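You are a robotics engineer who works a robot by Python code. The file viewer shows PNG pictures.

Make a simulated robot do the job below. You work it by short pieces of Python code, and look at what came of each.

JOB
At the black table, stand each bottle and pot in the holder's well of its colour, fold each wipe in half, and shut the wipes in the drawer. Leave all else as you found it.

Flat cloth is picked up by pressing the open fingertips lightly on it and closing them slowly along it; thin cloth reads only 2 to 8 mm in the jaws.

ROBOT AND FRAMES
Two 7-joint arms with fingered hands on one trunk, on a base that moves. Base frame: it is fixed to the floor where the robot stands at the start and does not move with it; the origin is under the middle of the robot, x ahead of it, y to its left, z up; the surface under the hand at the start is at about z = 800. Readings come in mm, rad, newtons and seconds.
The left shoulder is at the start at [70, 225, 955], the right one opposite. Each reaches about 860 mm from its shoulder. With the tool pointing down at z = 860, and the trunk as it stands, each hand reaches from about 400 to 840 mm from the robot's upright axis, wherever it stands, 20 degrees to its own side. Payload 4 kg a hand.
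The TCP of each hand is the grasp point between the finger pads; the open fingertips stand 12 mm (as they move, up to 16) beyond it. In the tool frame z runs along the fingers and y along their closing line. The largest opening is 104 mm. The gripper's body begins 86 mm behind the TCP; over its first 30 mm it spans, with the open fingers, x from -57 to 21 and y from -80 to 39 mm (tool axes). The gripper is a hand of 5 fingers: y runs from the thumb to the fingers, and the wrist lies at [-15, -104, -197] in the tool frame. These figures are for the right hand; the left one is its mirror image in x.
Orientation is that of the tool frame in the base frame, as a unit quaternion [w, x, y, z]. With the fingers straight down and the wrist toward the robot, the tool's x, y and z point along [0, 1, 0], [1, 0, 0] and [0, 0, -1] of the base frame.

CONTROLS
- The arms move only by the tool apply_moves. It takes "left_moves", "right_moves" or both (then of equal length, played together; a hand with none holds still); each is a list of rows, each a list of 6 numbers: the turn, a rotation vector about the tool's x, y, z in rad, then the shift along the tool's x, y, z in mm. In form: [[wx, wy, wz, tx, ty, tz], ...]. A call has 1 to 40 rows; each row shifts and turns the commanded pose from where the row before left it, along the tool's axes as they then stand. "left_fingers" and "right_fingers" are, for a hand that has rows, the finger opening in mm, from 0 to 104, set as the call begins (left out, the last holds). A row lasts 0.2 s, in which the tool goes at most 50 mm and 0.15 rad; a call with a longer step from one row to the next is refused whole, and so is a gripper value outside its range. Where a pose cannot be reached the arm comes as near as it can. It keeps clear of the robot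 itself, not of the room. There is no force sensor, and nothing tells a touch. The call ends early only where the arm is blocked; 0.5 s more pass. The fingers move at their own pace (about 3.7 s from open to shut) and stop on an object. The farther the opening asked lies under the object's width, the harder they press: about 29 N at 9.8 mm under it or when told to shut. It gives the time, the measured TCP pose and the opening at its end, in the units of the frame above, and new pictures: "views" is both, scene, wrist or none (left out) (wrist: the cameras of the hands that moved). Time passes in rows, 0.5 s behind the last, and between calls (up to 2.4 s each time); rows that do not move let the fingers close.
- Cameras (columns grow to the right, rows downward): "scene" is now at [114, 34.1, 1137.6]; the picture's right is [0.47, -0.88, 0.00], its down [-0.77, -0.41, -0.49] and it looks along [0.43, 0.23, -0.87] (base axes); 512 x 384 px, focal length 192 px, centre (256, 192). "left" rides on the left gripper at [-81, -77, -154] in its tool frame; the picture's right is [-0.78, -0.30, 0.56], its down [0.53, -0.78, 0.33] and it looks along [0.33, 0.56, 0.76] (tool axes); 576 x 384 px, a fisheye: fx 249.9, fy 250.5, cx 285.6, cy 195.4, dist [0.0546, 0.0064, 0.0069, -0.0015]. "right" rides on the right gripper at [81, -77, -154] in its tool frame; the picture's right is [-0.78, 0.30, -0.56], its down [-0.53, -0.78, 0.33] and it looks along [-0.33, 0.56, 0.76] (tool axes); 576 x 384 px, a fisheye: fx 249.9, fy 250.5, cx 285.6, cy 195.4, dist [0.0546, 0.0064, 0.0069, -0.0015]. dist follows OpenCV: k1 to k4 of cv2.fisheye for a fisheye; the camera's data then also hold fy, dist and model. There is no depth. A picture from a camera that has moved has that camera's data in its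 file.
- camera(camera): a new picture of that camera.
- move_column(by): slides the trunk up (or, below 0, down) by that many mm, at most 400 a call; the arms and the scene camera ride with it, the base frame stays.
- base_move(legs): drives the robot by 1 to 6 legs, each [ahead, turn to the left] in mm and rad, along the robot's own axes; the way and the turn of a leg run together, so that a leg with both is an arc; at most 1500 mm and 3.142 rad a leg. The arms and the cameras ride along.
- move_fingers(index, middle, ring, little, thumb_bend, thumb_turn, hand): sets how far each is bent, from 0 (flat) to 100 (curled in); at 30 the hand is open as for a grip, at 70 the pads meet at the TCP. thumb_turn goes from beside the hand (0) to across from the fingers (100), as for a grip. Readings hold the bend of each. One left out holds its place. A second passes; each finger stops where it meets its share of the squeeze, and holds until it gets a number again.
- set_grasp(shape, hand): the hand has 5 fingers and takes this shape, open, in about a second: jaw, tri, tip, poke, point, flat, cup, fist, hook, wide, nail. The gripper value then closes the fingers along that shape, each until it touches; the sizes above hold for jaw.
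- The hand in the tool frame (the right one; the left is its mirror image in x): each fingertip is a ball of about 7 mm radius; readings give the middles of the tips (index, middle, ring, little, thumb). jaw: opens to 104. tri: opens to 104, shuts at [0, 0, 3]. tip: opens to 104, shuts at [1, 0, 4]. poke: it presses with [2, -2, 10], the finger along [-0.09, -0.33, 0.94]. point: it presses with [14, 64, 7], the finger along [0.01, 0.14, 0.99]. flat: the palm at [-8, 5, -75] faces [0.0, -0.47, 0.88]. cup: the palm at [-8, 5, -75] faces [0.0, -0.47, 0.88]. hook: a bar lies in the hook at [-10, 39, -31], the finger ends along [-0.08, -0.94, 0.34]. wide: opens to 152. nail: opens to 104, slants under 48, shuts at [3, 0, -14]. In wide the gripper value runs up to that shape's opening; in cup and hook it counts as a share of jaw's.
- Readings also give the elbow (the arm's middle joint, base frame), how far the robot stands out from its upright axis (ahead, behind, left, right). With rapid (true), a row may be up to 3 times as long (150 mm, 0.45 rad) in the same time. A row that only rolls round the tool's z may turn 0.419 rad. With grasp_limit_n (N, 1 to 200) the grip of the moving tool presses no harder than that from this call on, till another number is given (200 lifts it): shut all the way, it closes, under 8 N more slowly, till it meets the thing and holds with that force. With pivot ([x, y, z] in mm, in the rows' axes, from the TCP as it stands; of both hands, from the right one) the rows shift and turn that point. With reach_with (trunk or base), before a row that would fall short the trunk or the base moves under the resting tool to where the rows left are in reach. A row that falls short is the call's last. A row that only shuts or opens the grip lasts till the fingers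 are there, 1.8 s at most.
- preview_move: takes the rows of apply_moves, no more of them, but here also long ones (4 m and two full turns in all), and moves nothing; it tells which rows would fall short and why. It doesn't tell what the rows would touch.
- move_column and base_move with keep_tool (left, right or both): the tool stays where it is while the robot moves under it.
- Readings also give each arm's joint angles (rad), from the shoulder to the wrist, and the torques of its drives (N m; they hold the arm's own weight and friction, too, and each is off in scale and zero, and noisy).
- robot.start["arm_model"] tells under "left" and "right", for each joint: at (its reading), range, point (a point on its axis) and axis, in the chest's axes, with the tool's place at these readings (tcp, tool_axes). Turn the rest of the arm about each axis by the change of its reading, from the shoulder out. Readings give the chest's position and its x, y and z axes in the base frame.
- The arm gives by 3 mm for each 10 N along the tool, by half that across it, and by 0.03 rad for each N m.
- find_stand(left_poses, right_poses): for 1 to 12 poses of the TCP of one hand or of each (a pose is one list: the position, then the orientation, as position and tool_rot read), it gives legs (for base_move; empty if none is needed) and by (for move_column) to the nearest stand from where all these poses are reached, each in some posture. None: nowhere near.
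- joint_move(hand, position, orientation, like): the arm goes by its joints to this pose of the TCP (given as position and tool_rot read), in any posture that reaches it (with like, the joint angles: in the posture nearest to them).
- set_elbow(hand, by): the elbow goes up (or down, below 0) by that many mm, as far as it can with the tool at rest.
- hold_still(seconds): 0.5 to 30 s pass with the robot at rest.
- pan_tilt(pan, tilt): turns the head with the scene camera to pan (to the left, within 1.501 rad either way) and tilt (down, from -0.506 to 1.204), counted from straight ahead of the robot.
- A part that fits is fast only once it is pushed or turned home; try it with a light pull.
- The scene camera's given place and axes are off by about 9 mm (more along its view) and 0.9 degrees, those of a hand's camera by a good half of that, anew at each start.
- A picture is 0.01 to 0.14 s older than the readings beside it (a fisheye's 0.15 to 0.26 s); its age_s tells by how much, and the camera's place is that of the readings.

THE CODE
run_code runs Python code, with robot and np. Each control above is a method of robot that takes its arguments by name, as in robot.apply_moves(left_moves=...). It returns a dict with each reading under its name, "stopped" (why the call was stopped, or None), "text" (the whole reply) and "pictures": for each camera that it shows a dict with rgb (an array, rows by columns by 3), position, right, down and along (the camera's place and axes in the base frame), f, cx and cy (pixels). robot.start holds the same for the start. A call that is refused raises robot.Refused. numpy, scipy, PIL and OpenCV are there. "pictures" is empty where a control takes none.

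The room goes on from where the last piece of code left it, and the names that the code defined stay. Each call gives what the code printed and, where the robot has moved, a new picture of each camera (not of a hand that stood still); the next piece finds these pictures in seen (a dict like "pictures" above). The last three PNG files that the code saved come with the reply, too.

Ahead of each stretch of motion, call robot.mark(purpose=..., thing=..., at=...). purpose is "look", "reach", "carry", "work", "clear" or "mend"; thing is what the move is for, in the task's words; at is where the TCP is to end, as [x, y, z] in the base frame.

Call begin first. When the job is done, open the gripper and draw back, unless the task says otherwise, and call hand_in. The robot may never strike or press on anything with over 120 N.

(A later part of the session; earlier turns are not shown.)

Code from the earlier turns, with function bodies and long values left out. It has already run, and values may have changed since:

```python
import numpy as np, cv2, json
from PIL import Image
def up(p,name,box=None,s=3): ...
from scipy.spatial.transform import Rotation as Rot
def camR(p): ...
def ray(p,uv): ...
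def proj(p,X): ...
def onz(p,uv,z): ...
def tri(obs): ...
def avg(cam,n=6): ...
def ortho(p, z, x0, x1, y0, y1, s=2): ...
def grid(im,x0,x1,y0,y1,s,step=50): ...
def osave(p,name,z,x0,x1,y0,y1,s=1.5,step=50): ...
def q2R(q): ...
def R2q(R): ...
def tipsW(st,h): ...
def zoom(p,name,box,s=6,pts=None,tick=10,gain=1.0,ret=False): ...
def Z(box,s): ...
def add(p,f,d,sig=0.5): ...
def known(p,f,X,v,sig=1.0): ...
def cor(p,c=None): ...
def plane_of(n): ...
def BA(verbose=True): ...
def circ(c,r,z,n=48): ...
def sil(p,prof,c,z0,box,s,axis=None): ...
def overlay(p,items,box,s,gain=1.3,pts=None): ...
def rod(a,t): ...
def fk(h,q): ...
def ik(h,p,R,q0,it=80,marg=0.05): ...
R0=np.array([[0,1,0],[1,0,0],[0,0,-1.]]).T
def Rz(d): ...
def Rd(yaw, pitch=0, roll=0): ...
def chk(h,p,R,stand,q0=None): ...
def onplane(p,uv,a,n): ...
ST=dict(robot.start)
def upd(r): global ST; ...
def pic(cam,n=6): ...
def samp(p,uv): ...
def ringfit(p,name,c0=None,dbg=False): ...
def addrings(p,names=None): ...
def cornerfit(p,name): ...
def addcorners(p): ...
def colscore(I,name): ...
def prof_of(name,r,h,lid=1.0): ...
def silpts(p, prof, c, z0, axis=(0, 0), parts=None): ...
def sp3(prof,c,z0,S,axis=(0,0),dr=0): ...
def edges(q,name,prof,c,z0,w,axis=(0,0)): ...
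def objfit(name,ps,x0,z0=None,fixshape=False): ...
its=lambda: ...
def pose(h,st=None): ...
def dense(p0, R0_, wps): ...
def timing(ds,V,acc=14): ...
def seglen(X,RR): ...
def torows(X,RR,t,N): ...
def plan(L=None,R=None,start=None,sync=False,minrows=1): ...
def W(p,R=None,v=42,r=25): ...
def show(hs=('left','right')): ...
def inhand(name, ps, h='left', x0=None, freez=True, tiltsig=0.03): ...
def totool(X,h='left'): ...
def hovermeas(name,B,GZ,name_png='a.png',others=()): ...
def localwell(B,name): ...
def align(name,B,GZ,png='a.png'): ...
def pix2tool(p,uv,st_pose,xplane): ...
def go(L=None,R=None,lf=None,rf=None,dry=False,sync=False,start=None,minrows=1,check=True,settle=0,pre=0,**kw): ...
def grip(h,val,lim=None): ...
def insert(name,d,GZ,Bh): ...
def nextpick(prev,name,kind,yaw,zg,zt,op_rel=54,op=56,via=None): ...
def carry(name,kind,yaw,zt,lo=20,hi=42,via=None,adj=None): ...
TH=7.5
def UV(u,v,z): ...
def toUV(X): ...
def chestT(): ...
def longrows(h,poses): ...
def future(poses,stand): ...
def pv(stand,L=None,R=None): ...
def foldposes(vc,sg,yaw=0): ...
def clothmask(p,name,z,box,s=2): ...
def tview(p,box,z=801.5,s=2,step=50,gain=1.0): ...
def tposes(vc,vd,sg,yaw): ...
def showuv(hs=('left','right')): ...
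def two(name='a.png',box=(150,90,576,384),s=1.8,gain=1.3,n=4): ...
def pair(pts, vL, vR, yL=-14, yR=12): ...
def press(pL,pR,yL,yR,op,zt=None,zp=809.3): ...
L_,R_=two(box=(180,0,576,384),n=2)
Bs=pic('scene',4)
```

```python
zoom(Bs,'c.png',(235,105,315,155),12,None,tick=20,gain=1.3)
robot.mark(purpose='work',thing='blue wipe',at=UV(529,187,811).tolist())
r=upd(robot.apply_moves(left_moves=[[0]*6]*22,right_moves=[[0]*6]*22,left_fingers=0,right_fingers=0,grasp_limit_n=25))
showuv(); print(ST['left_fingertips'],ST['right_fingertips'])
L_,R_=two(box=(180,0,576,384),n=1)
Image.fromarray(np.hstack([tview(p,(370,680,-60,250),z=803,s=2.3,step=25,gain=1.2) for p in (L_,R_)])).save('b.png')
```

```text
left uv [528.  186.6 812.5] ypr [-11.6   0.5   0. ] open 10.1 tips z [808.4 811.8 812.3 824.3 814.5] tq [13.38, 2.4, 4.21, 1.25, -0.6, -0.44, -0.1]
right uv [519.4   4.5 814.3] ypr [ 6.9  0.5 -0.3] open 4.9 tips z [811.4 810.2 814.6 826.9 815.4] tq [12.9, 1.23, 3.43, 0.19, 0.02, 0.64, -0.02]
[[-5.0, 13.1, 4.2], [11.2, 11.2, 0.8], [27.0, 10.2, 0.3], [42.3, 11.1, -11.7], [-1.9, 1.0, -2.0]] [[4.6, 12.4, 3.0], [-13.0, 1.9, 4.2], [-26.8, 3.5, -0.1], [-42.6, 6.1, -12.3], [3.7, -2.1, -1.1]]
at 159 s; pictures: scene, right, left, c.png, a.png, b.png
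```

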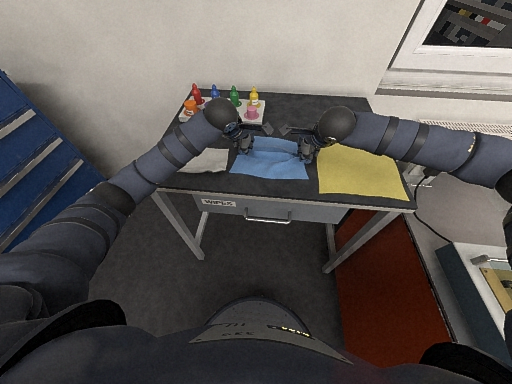

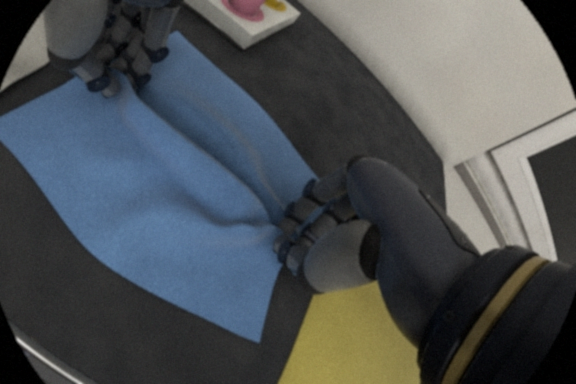

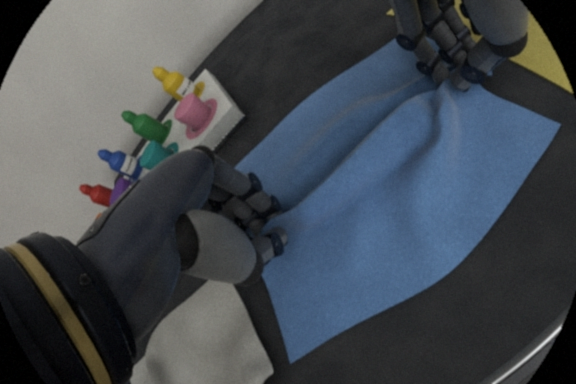

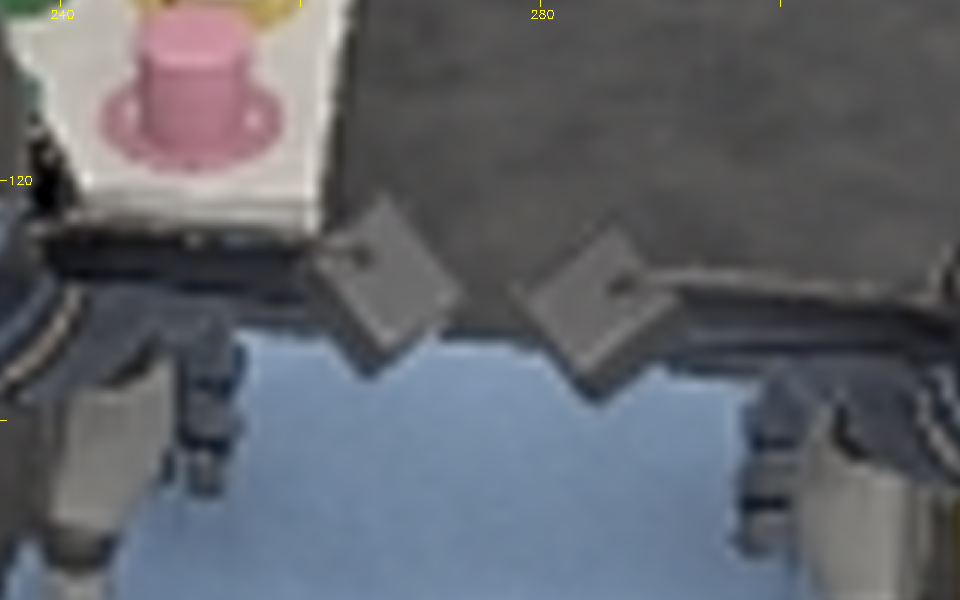

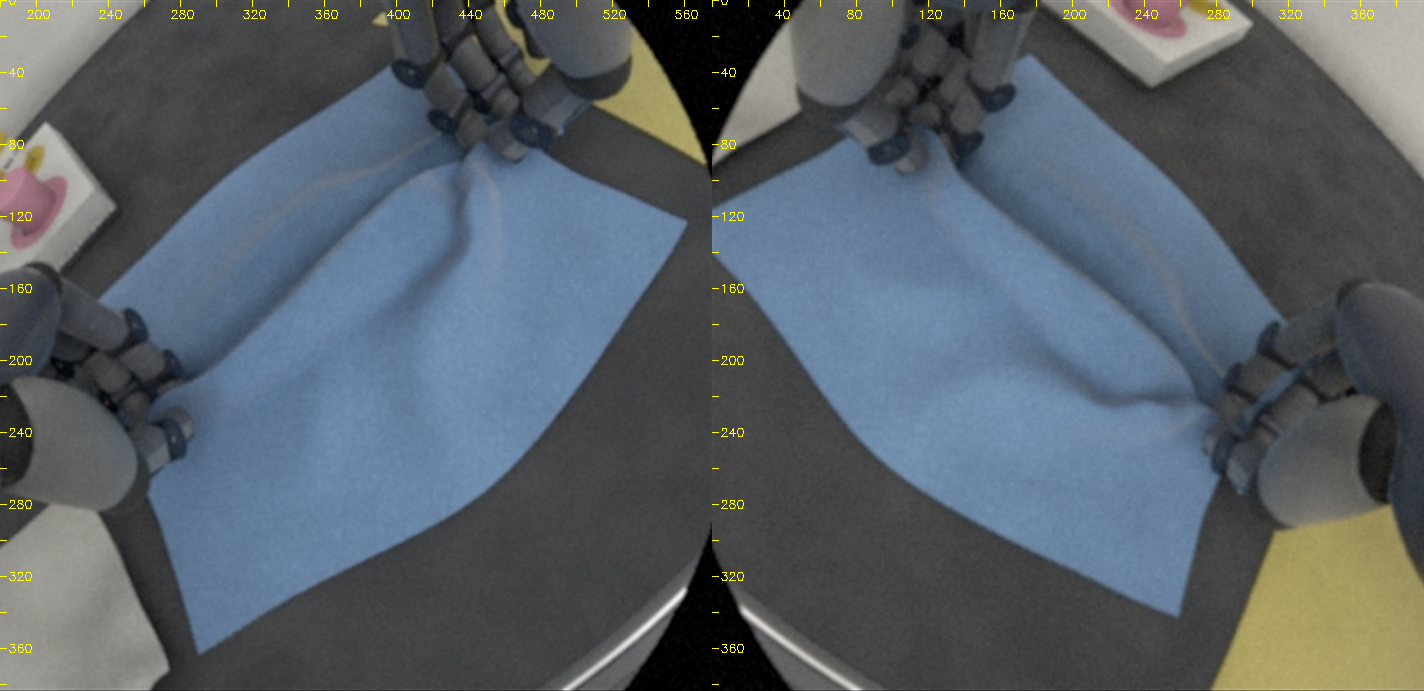

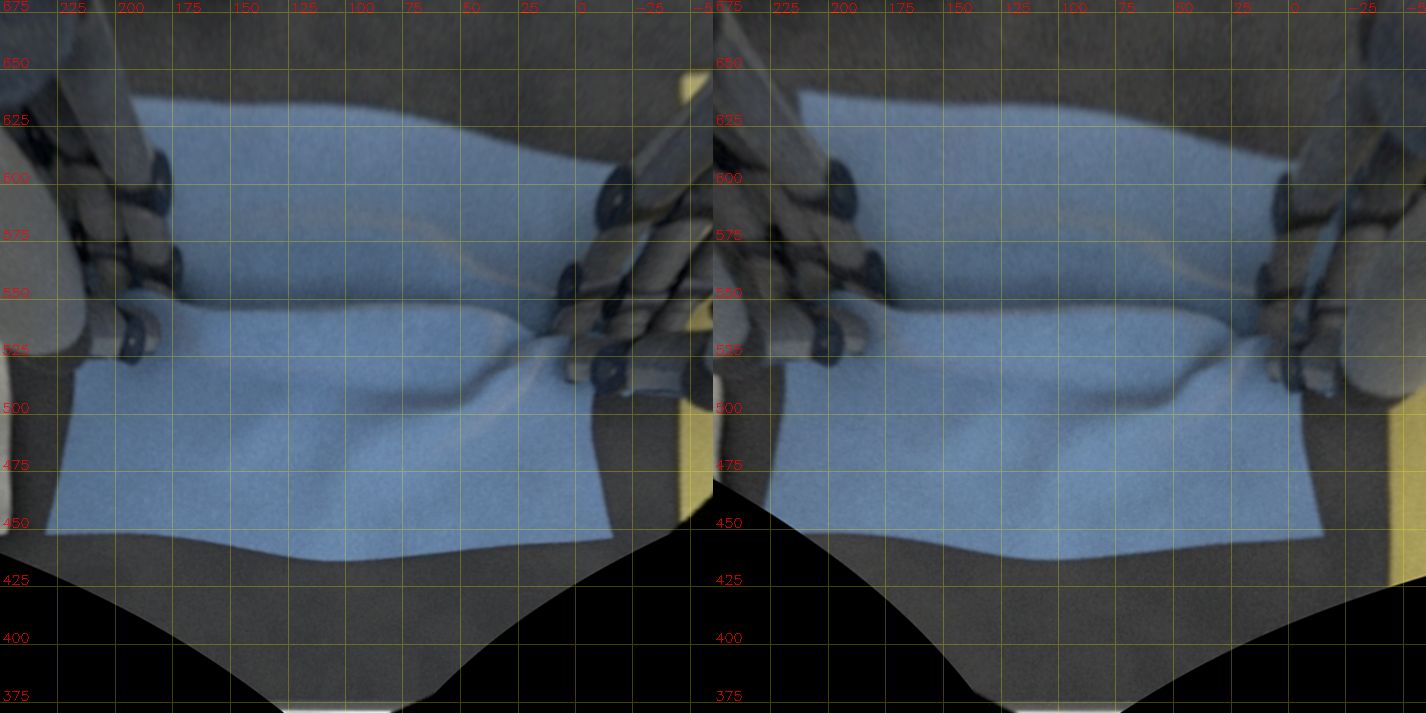

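```python
def pair2(pts,aL,aR,yL,yR):
    # pts: (u,z,pitch,dv,speed,radius[,extra inward yaw]); aL,aR: (du,v) of each hand
    def Rm(y,pt): return Rz(TH)@Rot.from_euler('y',-pt,degrees=True).as_matrix()@Rz(y)@R0
    return dict(L=[W(UV(q[0]+aL[0],aL[1]+q[3],q[1]),Rm(yL,q[2]),v=q[4],r=q[5]) for q in pts],R=[W(UV(q[0]+aR[0],aR[1]+q[3],q[1]),Rm(yR,q[2]),v=q[4],r=q[5]) for q in pts])
up_=[(524,850,0,0,16,15),(535,905,8,0,22,25),(580,935,20,0,20,0)]
lay=[(572,899,20,0,14,15),(518,880,20,0,16,25),(448,822,20,0,16,8),(434,821,20,0,10,0)]
aL,aR=(2,188),(-2,3)
go(**pair2(up_+lay,aL,aR,-12,9),sync=True,dry=True)
robot.mark(purpose='work',thing='blue wipe',at=UV(582,188,935).tolist())
go(**pair2(up_,aL,aR,-12,9),sync=True,settle=2)
showuv(); print(ST['left_fingertips'],ST['right_fingertips'])
L_,R_=two(box=(180,0,576,384),n=1)
Bs=pic('scene',1); zoom(Bs,'b.png',(200,80,340,190),8,None,tick=20,gain=1.2)
```

```text
23 rows; every row is in reach
left fingertips at the last pose, as now bent (base frame): [[420.0, 235.0, 817.0], [419.0, 254.0, 820.0], [417.0, 270.0, 822.0], [415.0, 285.0, 835.0], [409.0, 241.0, 819.0]]
right fingertips at the last pose, as now bent (base frame): [[439.0, 68.0, 818.0], [434.0, 46.0, 814.0], [437.0, 32.0, 818.0], [439.0, 17.0, 832.0], [425.0, 62.0, 817.0]]
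left [553.7 263.2 930.8] yaw/pitch/roll [-5.3 19.1  4.8] open 2.9 elbow [217.0, 483.0, 930.0] q [1.11, 0.45, -0.85, 1.78, 0.47, -1.43, 0.67]
right [574.   75.8 929.7] yaw/pitch/roll [16.7 19.3 -3.4] open 0.7 elbow [316.0, -268.0, 1066.0] q [1.61, 0.63, -1.54, 1.8, -2.43, 1.19, -1.97]
t 161.7 base [-84.1, 86.6, 0.13] chest z 1054.0
left uv [583.3 188.7 930.8] ypr [-12.8  19.1   4.8] open 2.9 tips z [929.  931.4 934.2 947.5 935.1] tq [16.34, 1.44, 6.78, 2.58, -0.95, 0.66, 0.08]
right uv [579.    0.2 929.7] ypr [ 9.2 19.3 -3.4] open 0.7 tips z [930.1 926.6 930.8 944.4 930.2] tq [16.81, -0.37, 6.68, -0.08, -0.86, -0.29, 0.1]
[[-3.4, 7.7, 4.3], [12.5, 14.7, 5.5], [28.5, 5.6, 0.7], [42.9, 5.6, -12.2], [5.2, 5.3, -2.3]] [[7.9, 13.9, 4.0], [-12.1, -4.5, 2.4], [-27.1, 0.3, 0.5], [-42.0, 2.2, -12.4], [4.7, 1.3, -0.4]]
at 162 s; pictures: scene, right, left, a.png, b.png
```

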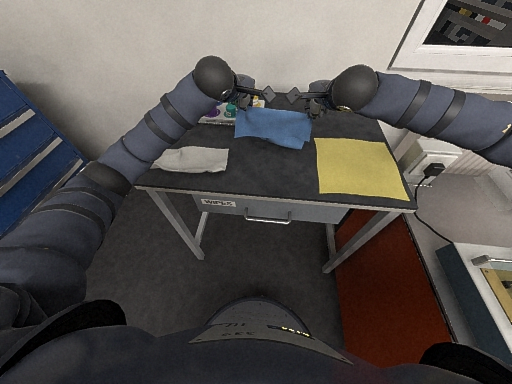

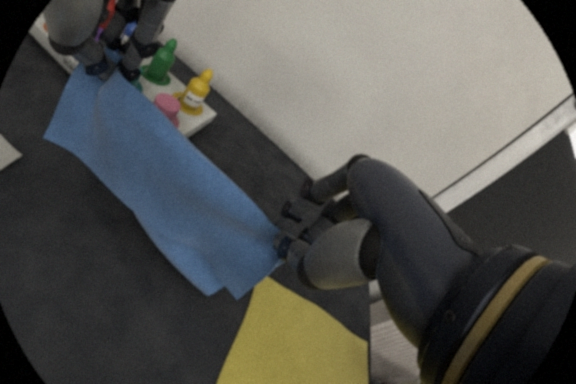

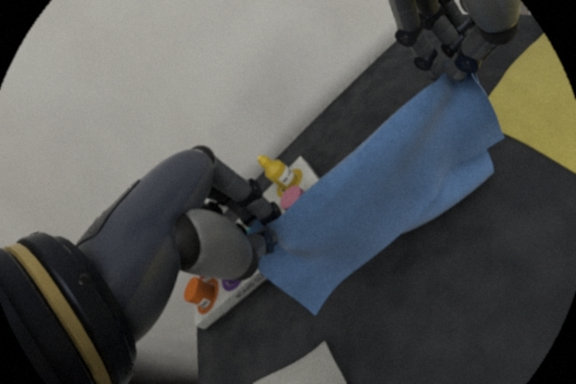

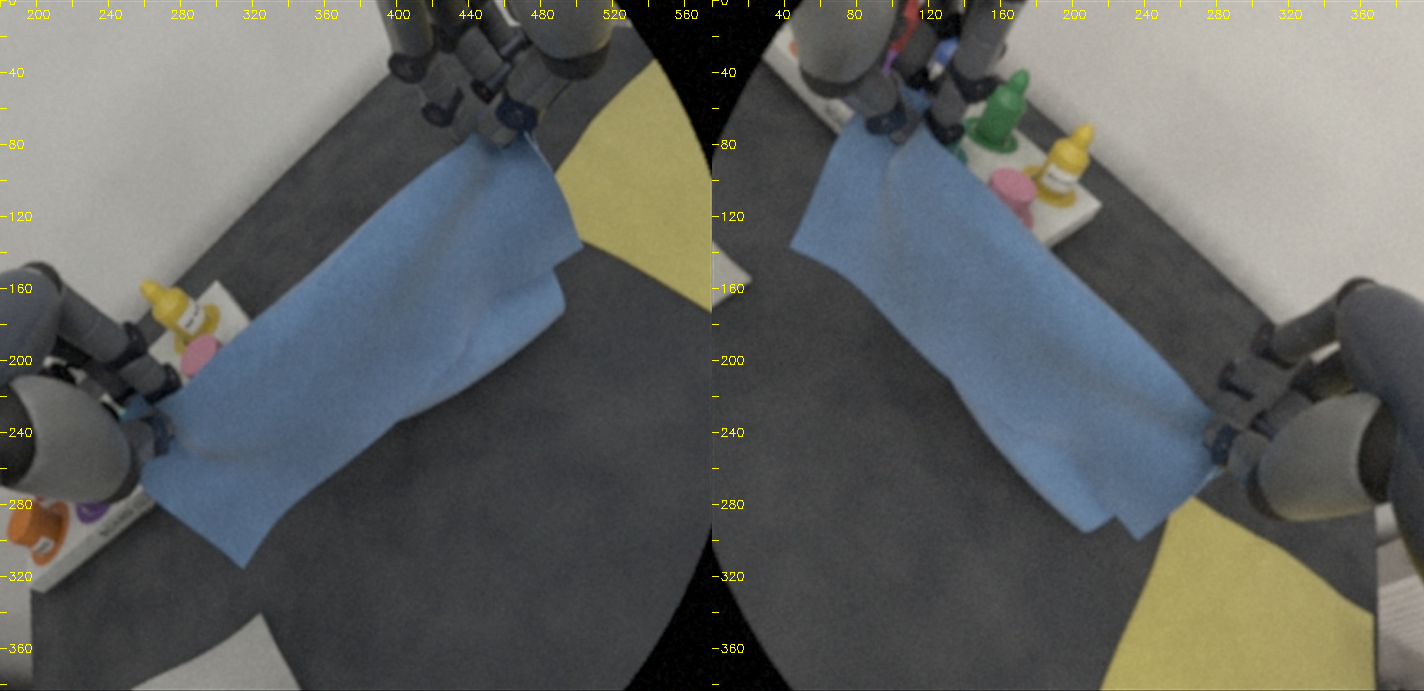

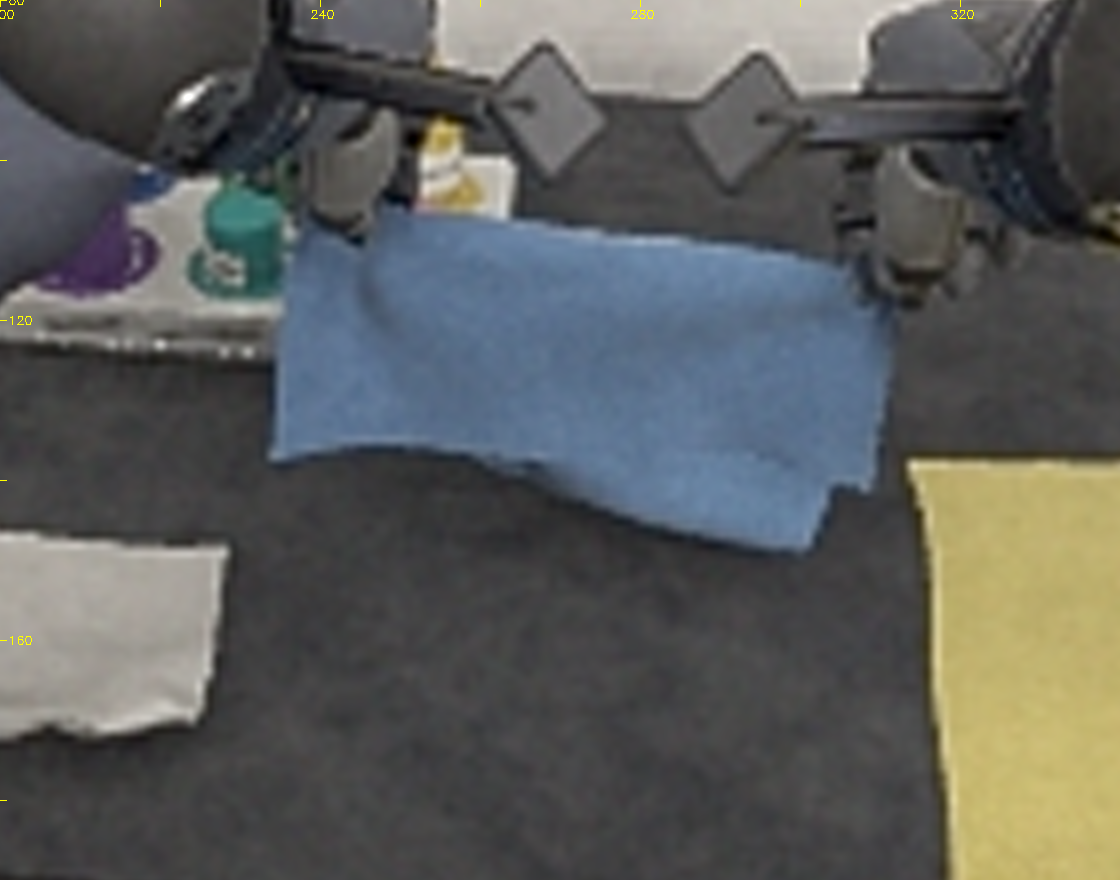

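```python
for nm,a,b,c in (('near R',(503.9,137.2),(236.7,300),(309.3,141.8)),('far R',(493.9,171),(208.9,296),(301.5,148.9)),('near L',(315.6,315.6),(43.3,136.7),(233.8,137.8))):
    X,e=tri([(cor(L_),a),(cor(R_),b),(cor(Bs),c)]); print(nm,toUV(X),e)
L2=pic('left',5); R2=pic('right',5); Bs2=pic('scene',4)
zoom(L2,'a.png',(230,40,530,330),4.5,gain=1.3,tick=20); zoom(R2,'b.png',(20,20,330,310),4.5,gain=1.3,tick=20); zoom(Bs2,'c.png',(200,80,340,190),8,None,tick=20,gain=1.2)
```

```text
near R [566.  -15.1 844.7] [array([0.2, 0.2]), array([ 0.6, -0. ]), array([-0.2,  0.1])]
far R [570.9   2.2 809.4] [array([-0.1, -0.2]), array([-0.2,  0.1]), array([0., 0.])]
near L [566.9 231.5 839.5] [array([-0.7, -0.2]), array([-0.2,  1. ]), array([-0. , -0.1])]
at 162 s; pictures: a.png, b.png, c.png
```

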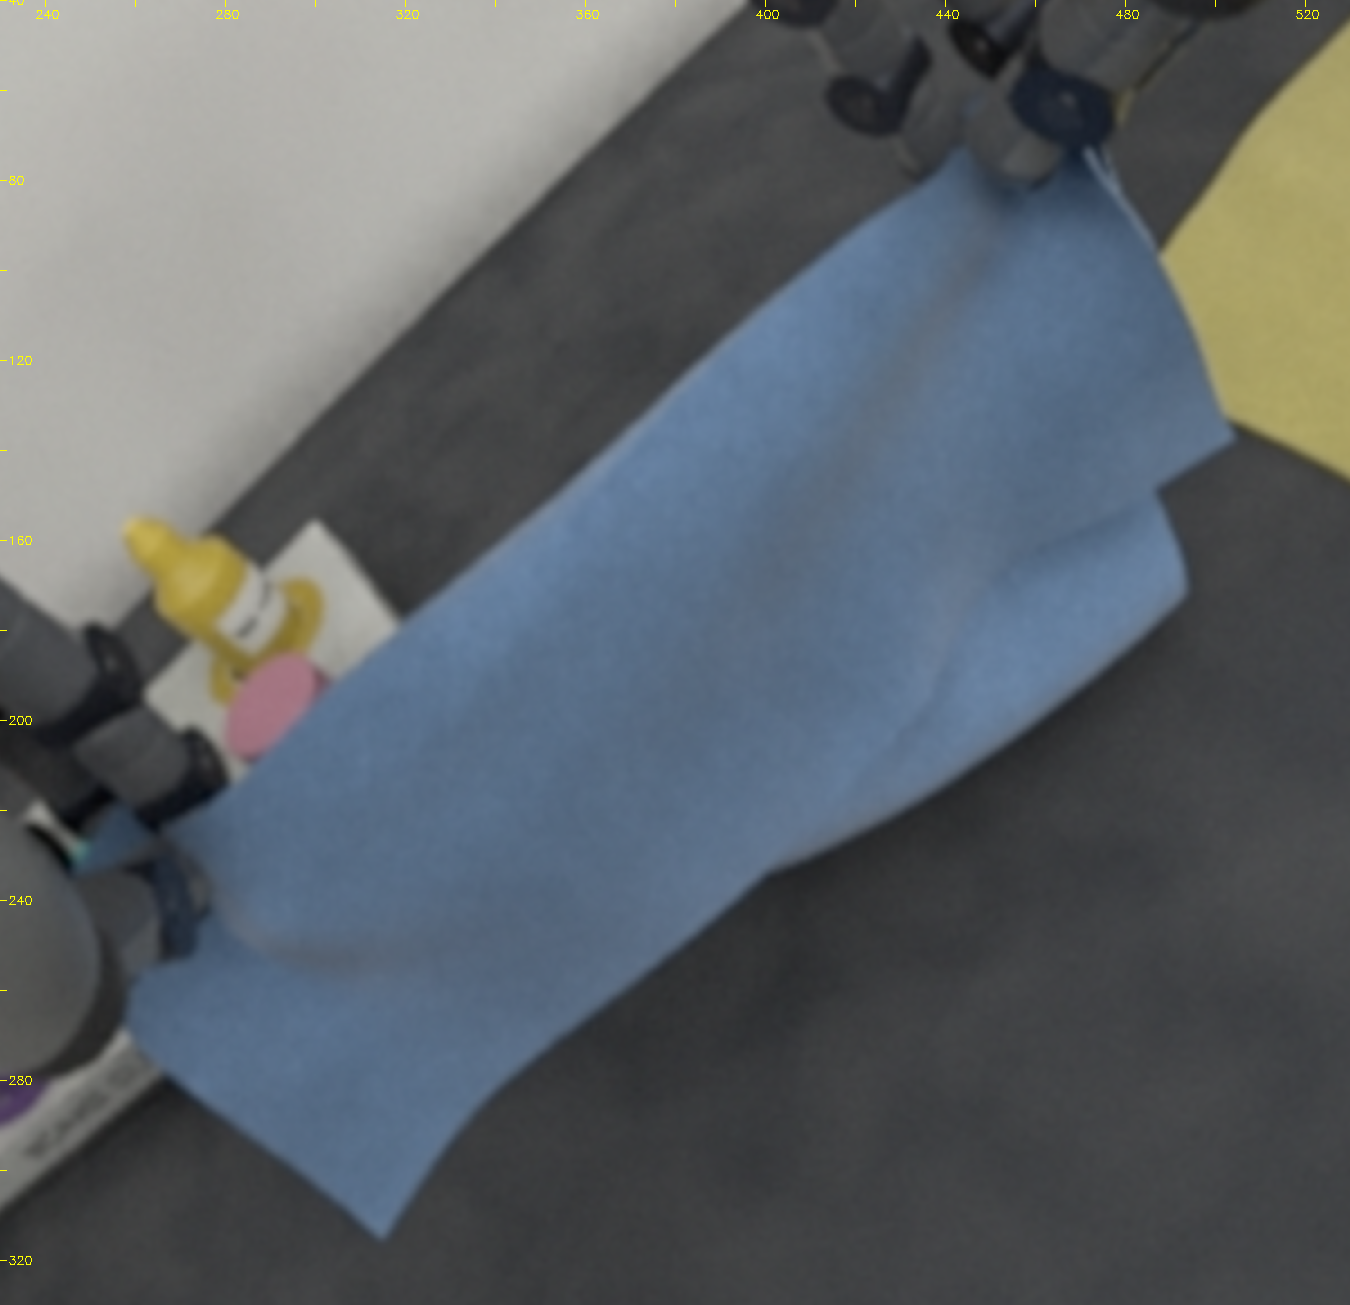

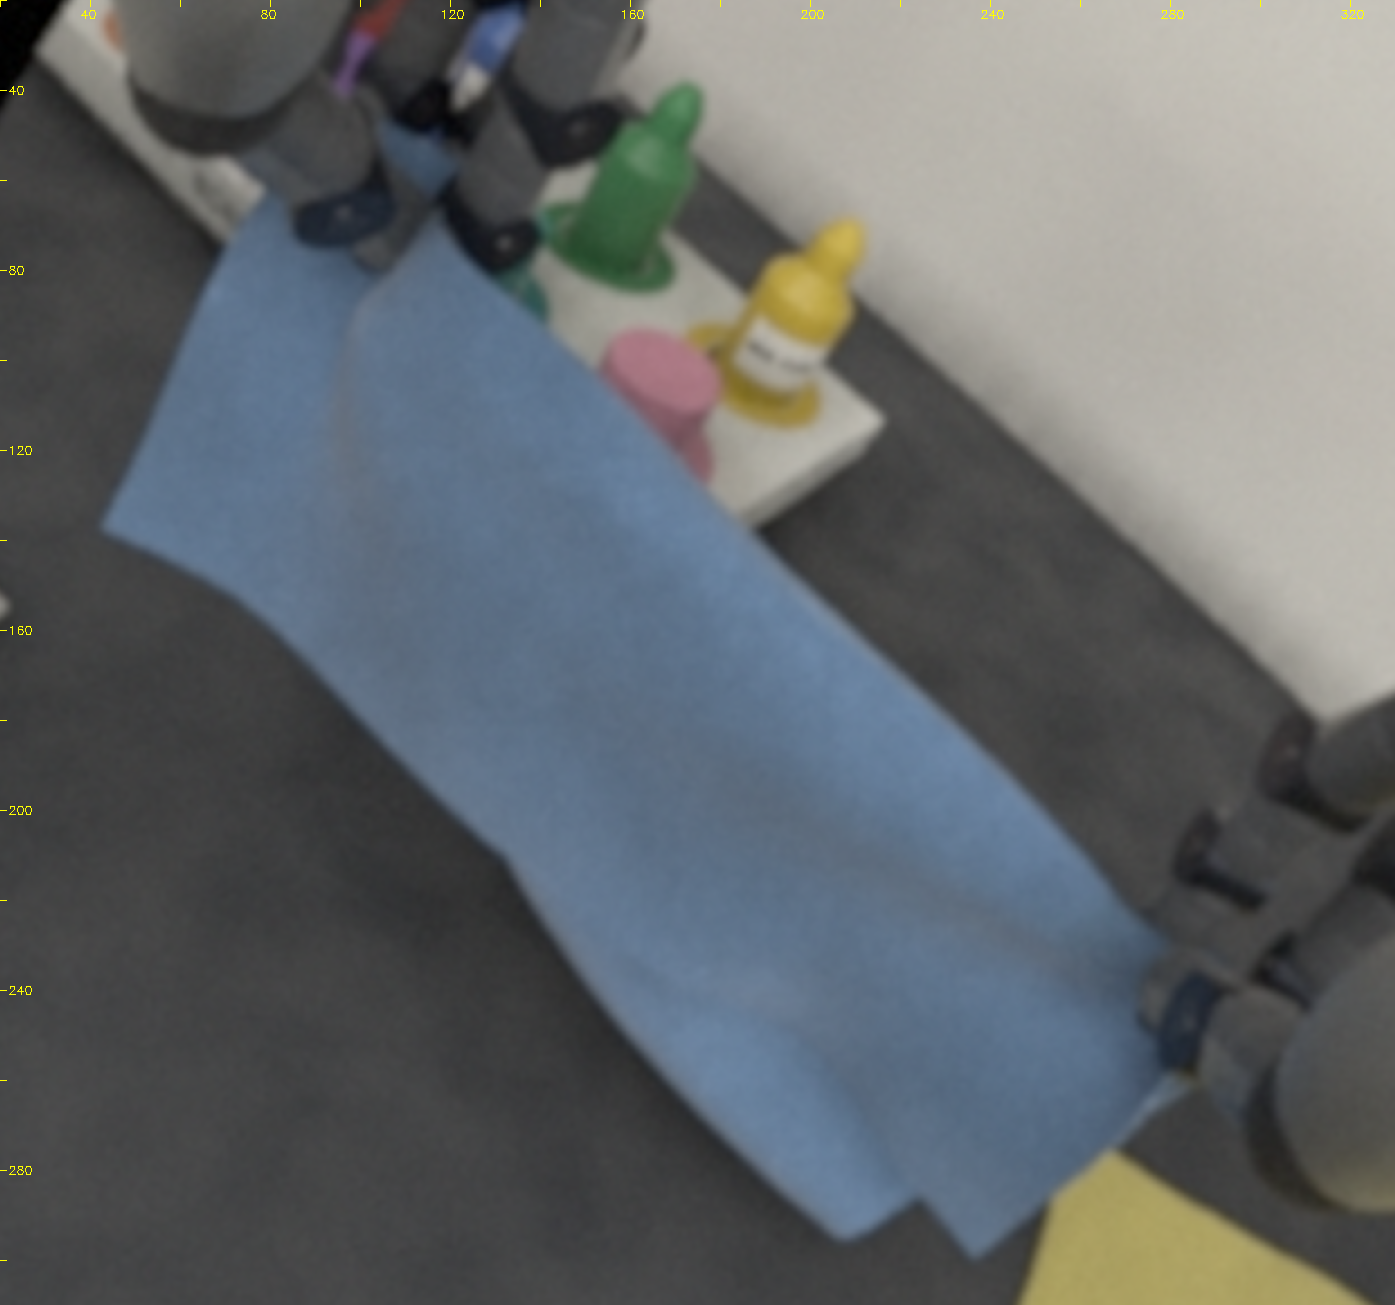

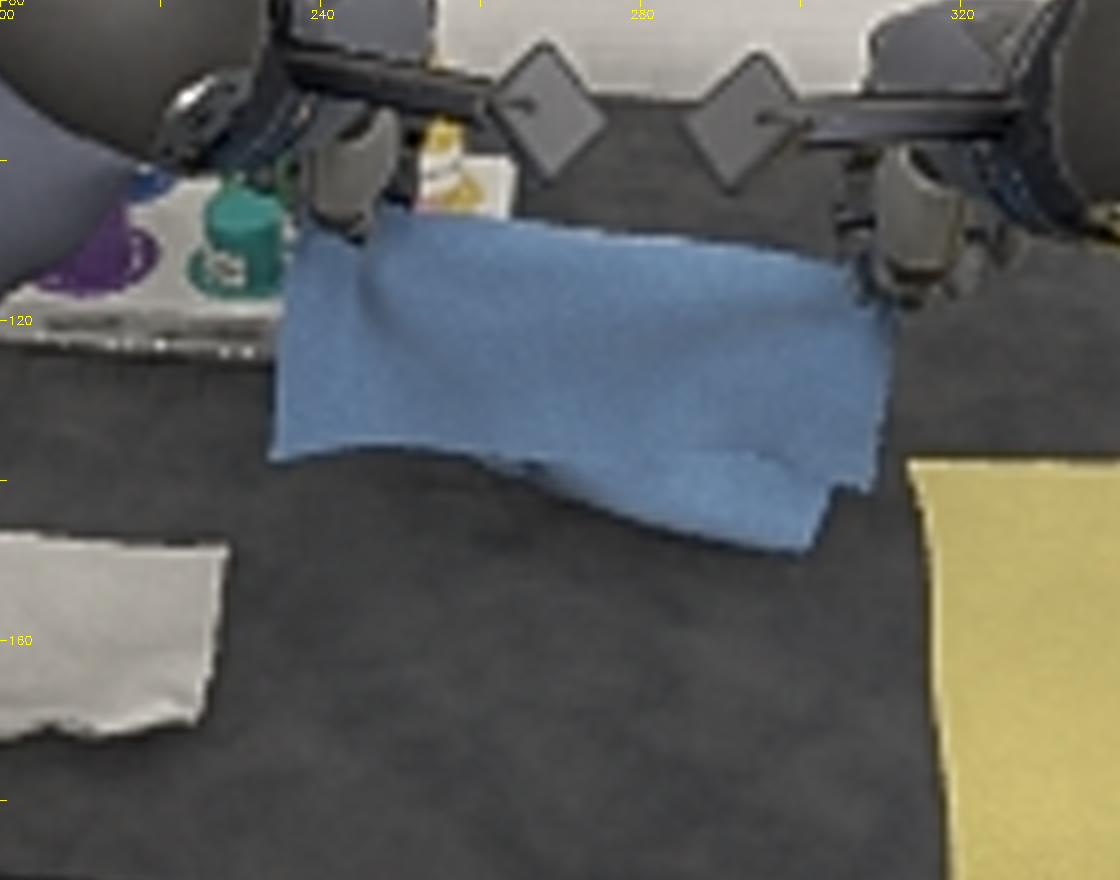

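```python
def Rp(y,pt): return Rz(TH)@Rot.from_euler('y',-pt,degrees=True).as_matrix()@Rz(y)@R0
robot.mark(purpose='work',thing='blue wipe',at=UV(438,188,821).tolist())
go(L=[W(UV(574,188,896),Rp(-12,20),v=16,r=15),W(UV(518,188,874),Rp(-12,20),v=16),W(UV(452,188,822),Rp(-12,20),v=16,r=8),W(UV(438,188,821),Rp(-12,20),v=10)],
   R=[W(UV(574,1,894),Rp(9,20),v=16,r=15),W(UV(526,1,873),Rp(9,20),v=16),W(UV(466,2,823),Rp(11,20),v=16,r=8),W(UV(452,2,822),Rp(11,20),v=10)],sync=True,settle=2)
showuv()
L_=pic('left',5); R_=pic('right',5); Bs=pic('scene',4)
zoom(L_,'a.png',(230,20,530,310),4.5,gain=1.3,tick=20); zoom(R_,'b.png',(20,20,330,310),4.5,gain=1.3,tick=20)
Image.fromarray(np.hstack([tview(p,(370,680,-60,250),z=803,s=2.3,step=25,gain=1.2) for p in (L_,R_)])).save('c.png')
```

```text
left [409.8 242.6 820.4] yaw/pitch/roll [-5.2 19.4  4.2] open 2.9 elbow [129.0, 521.0, 855.0] q [0.74, 0.62, -0.98, 2.28, 0.17, -1.51, 0.94]
right [447.5  60.8 822. ] yaw/pitch/roll [19.  19.5 -3.8] open 0.7 elbow [292.0, -304.0, 1005.0] q [1.38, 0.75, -1.66, 2.24, -2.81, 1.35, -1.69]
t 165.7 base [-84.1, 86.6, 0.13] chest z 1054.3
left uv [438.  187.  820.4] ypr [-12.7  19.4   4.2] open 2.9 tips z [818.7 821.  823.6 836.7 824.7] tq [12.21, 1.41, 5.69, 3.23, -0.87, 0.53, -0.02]
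right uv [451.6   1.9 822. ] ypr [11.5 19.5 -3.8] open 0.7 tips z [821.9 819.  823.3 837.  822.5] tq [13.77, -0.01, 5.54, 1.66, -0.74, -0.09, 0.06]
at 166 s; pictures: scene, right, left, a.png, b.png, c.png
```

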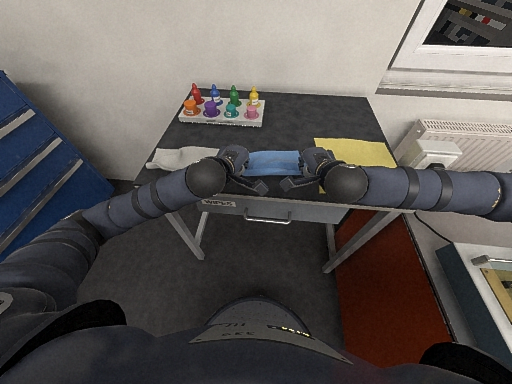

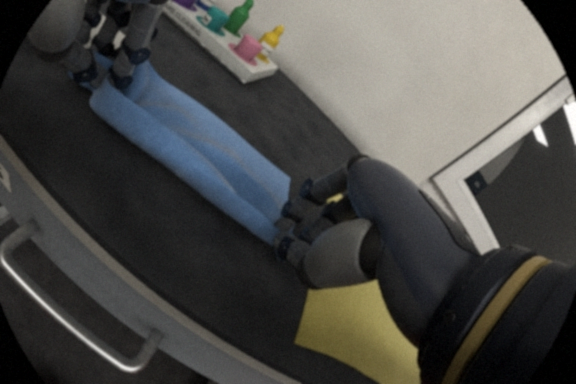

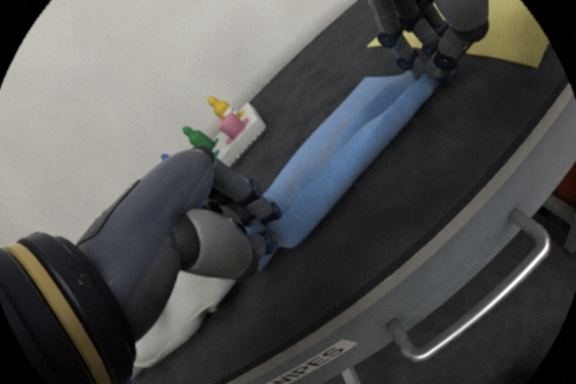

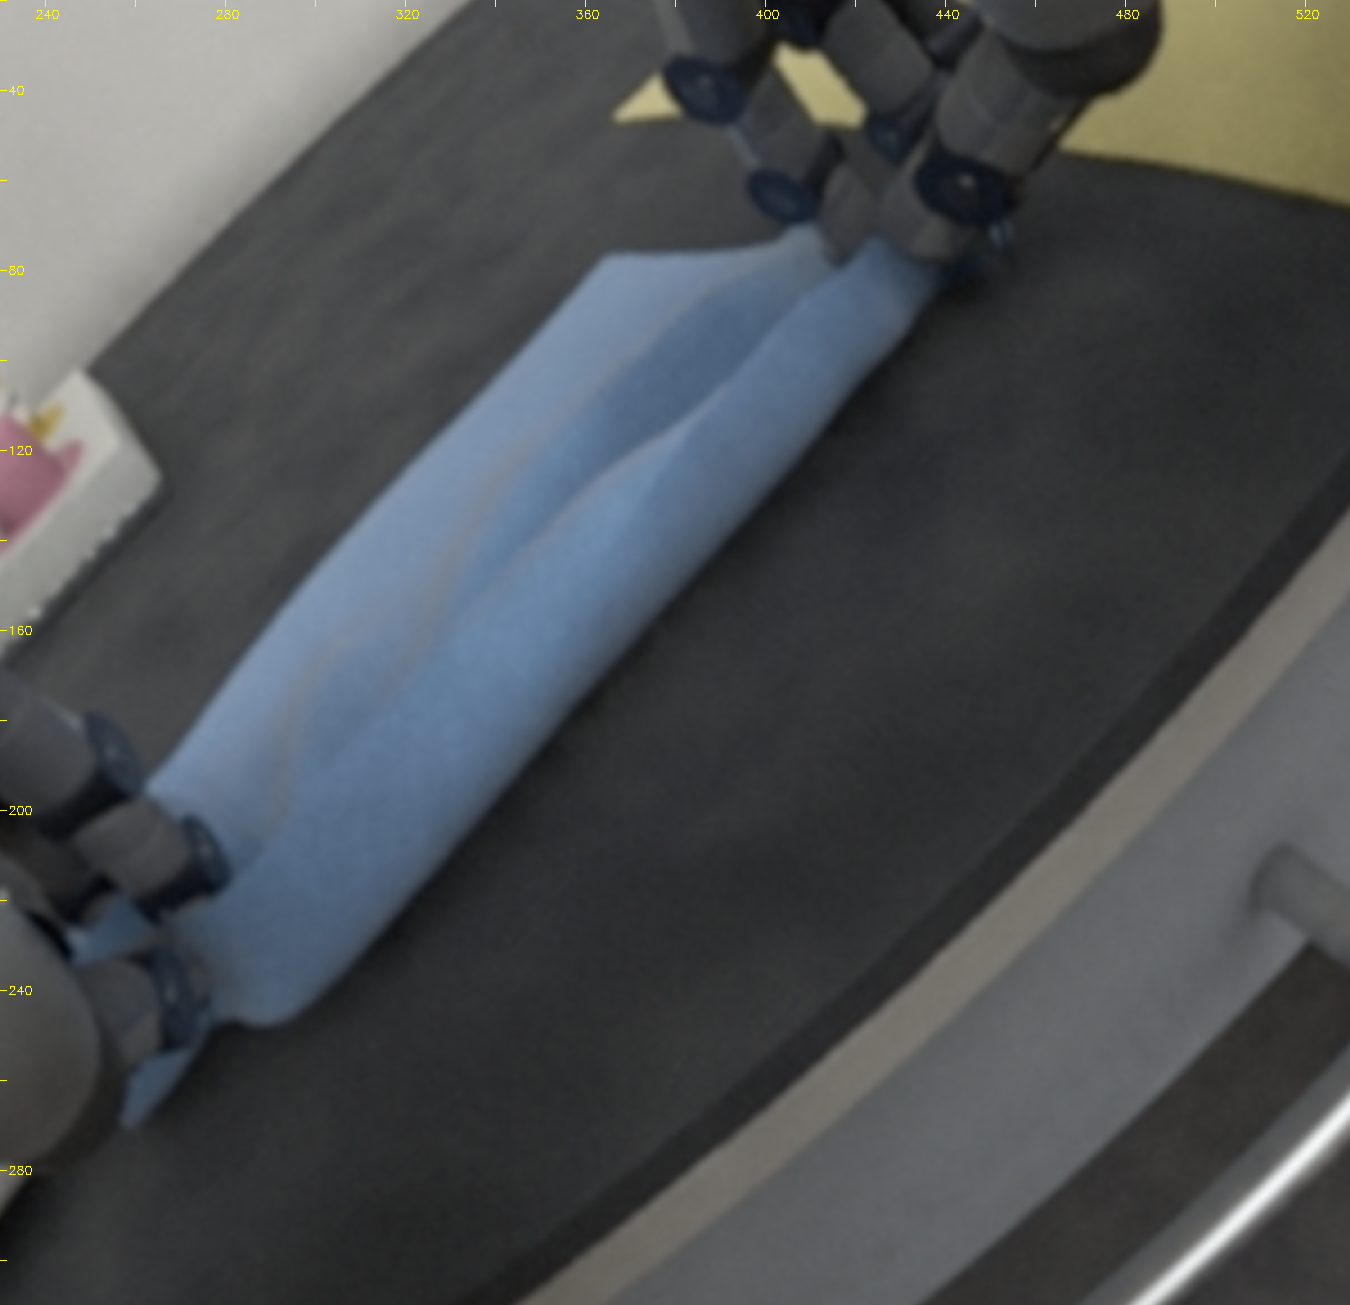

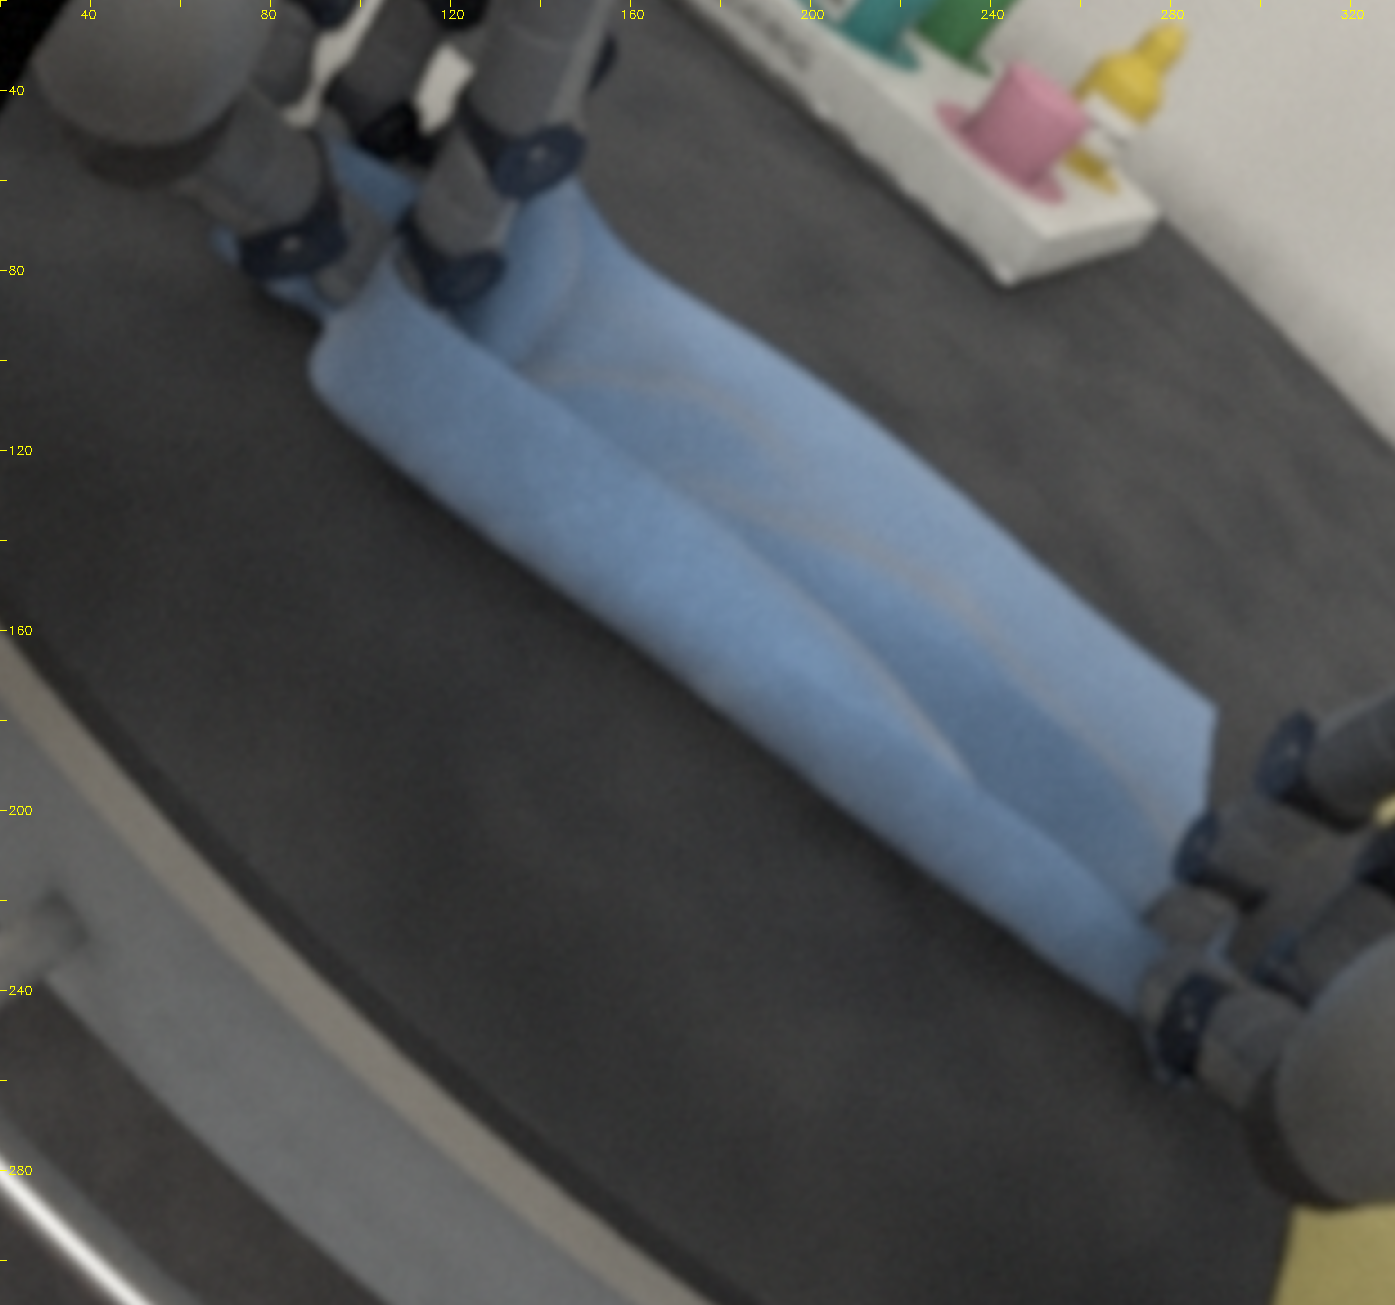

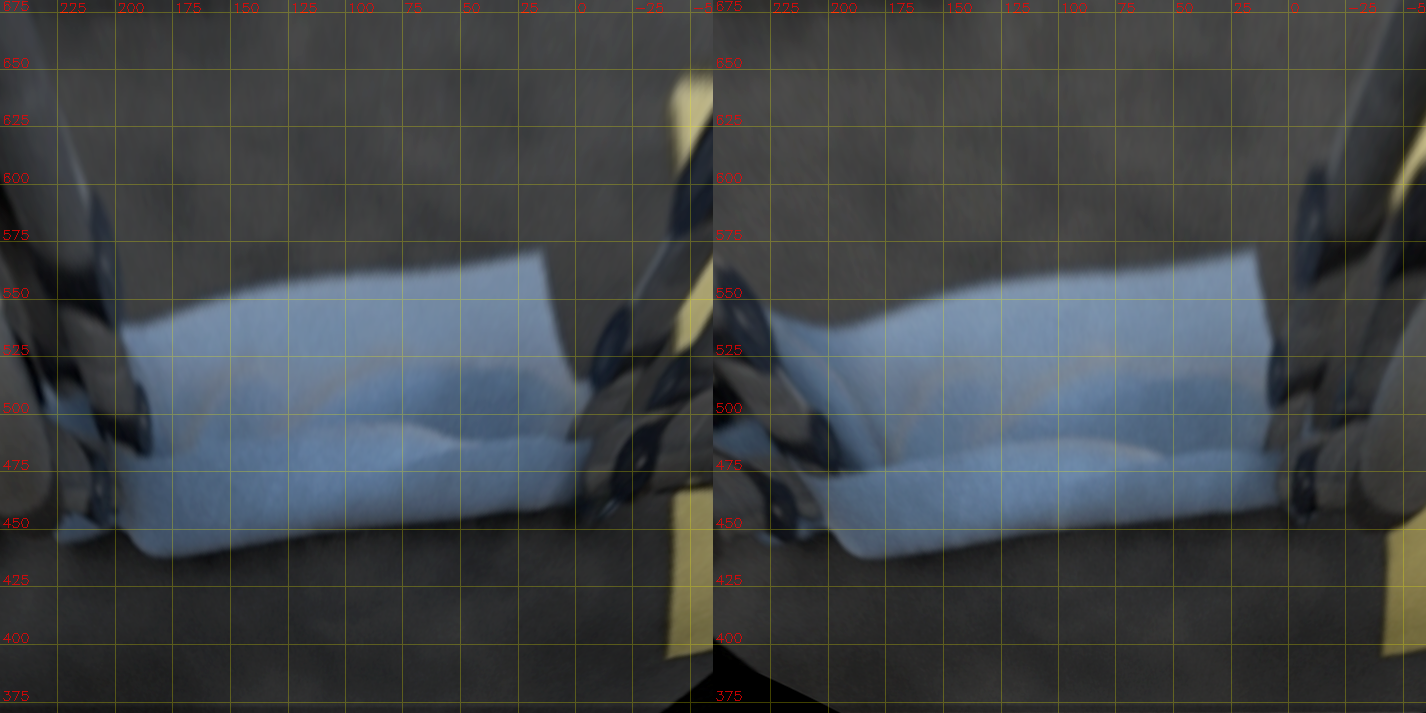

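```python
robot.mark(purpose='mend',thing='blue wipe',at=UV(470,8,862).tolist())
go(R=[W(UV(450,2,833),Rp(11,20),v=5,r=5),W(UV(455,3,850),Rp(11,12),v=12,r=10),W(UV(470,5,862),Rp(11,0),v=20)],pre=2,rf=60,settle=1)
L_=pic('left',5); R_=pic('right',5); Bs=pic('scene',4)
zoom(L_,'a.png',(230,20,530,310),4.5,gain=1.3,tick=20); zoom(R_,'b.png',(20,40,350,340),4.5,gain=1.3,tick=20)
Image.fromarray(np.hstack([tview(p,(370,680,-60,250),z=803,s=2.3,step=25,gain=1.2) for p in (L_,R_)])).save('c.png')
```

```text
right [465.1  67.6 862.7] yaw/pitch/roll [18.6  0.   0.2] open 61.0 elbow [308.0, -284.0, 1048.0] q [1.54, 0.69, -1.52, 1.99, -2.16, 1.33, -1.97]
t 170.1 base [-84.1, 86.6, 0.13] chest z 1054.3
at 170 s; pictures: scene, right, a.png, b.png, c.png
```

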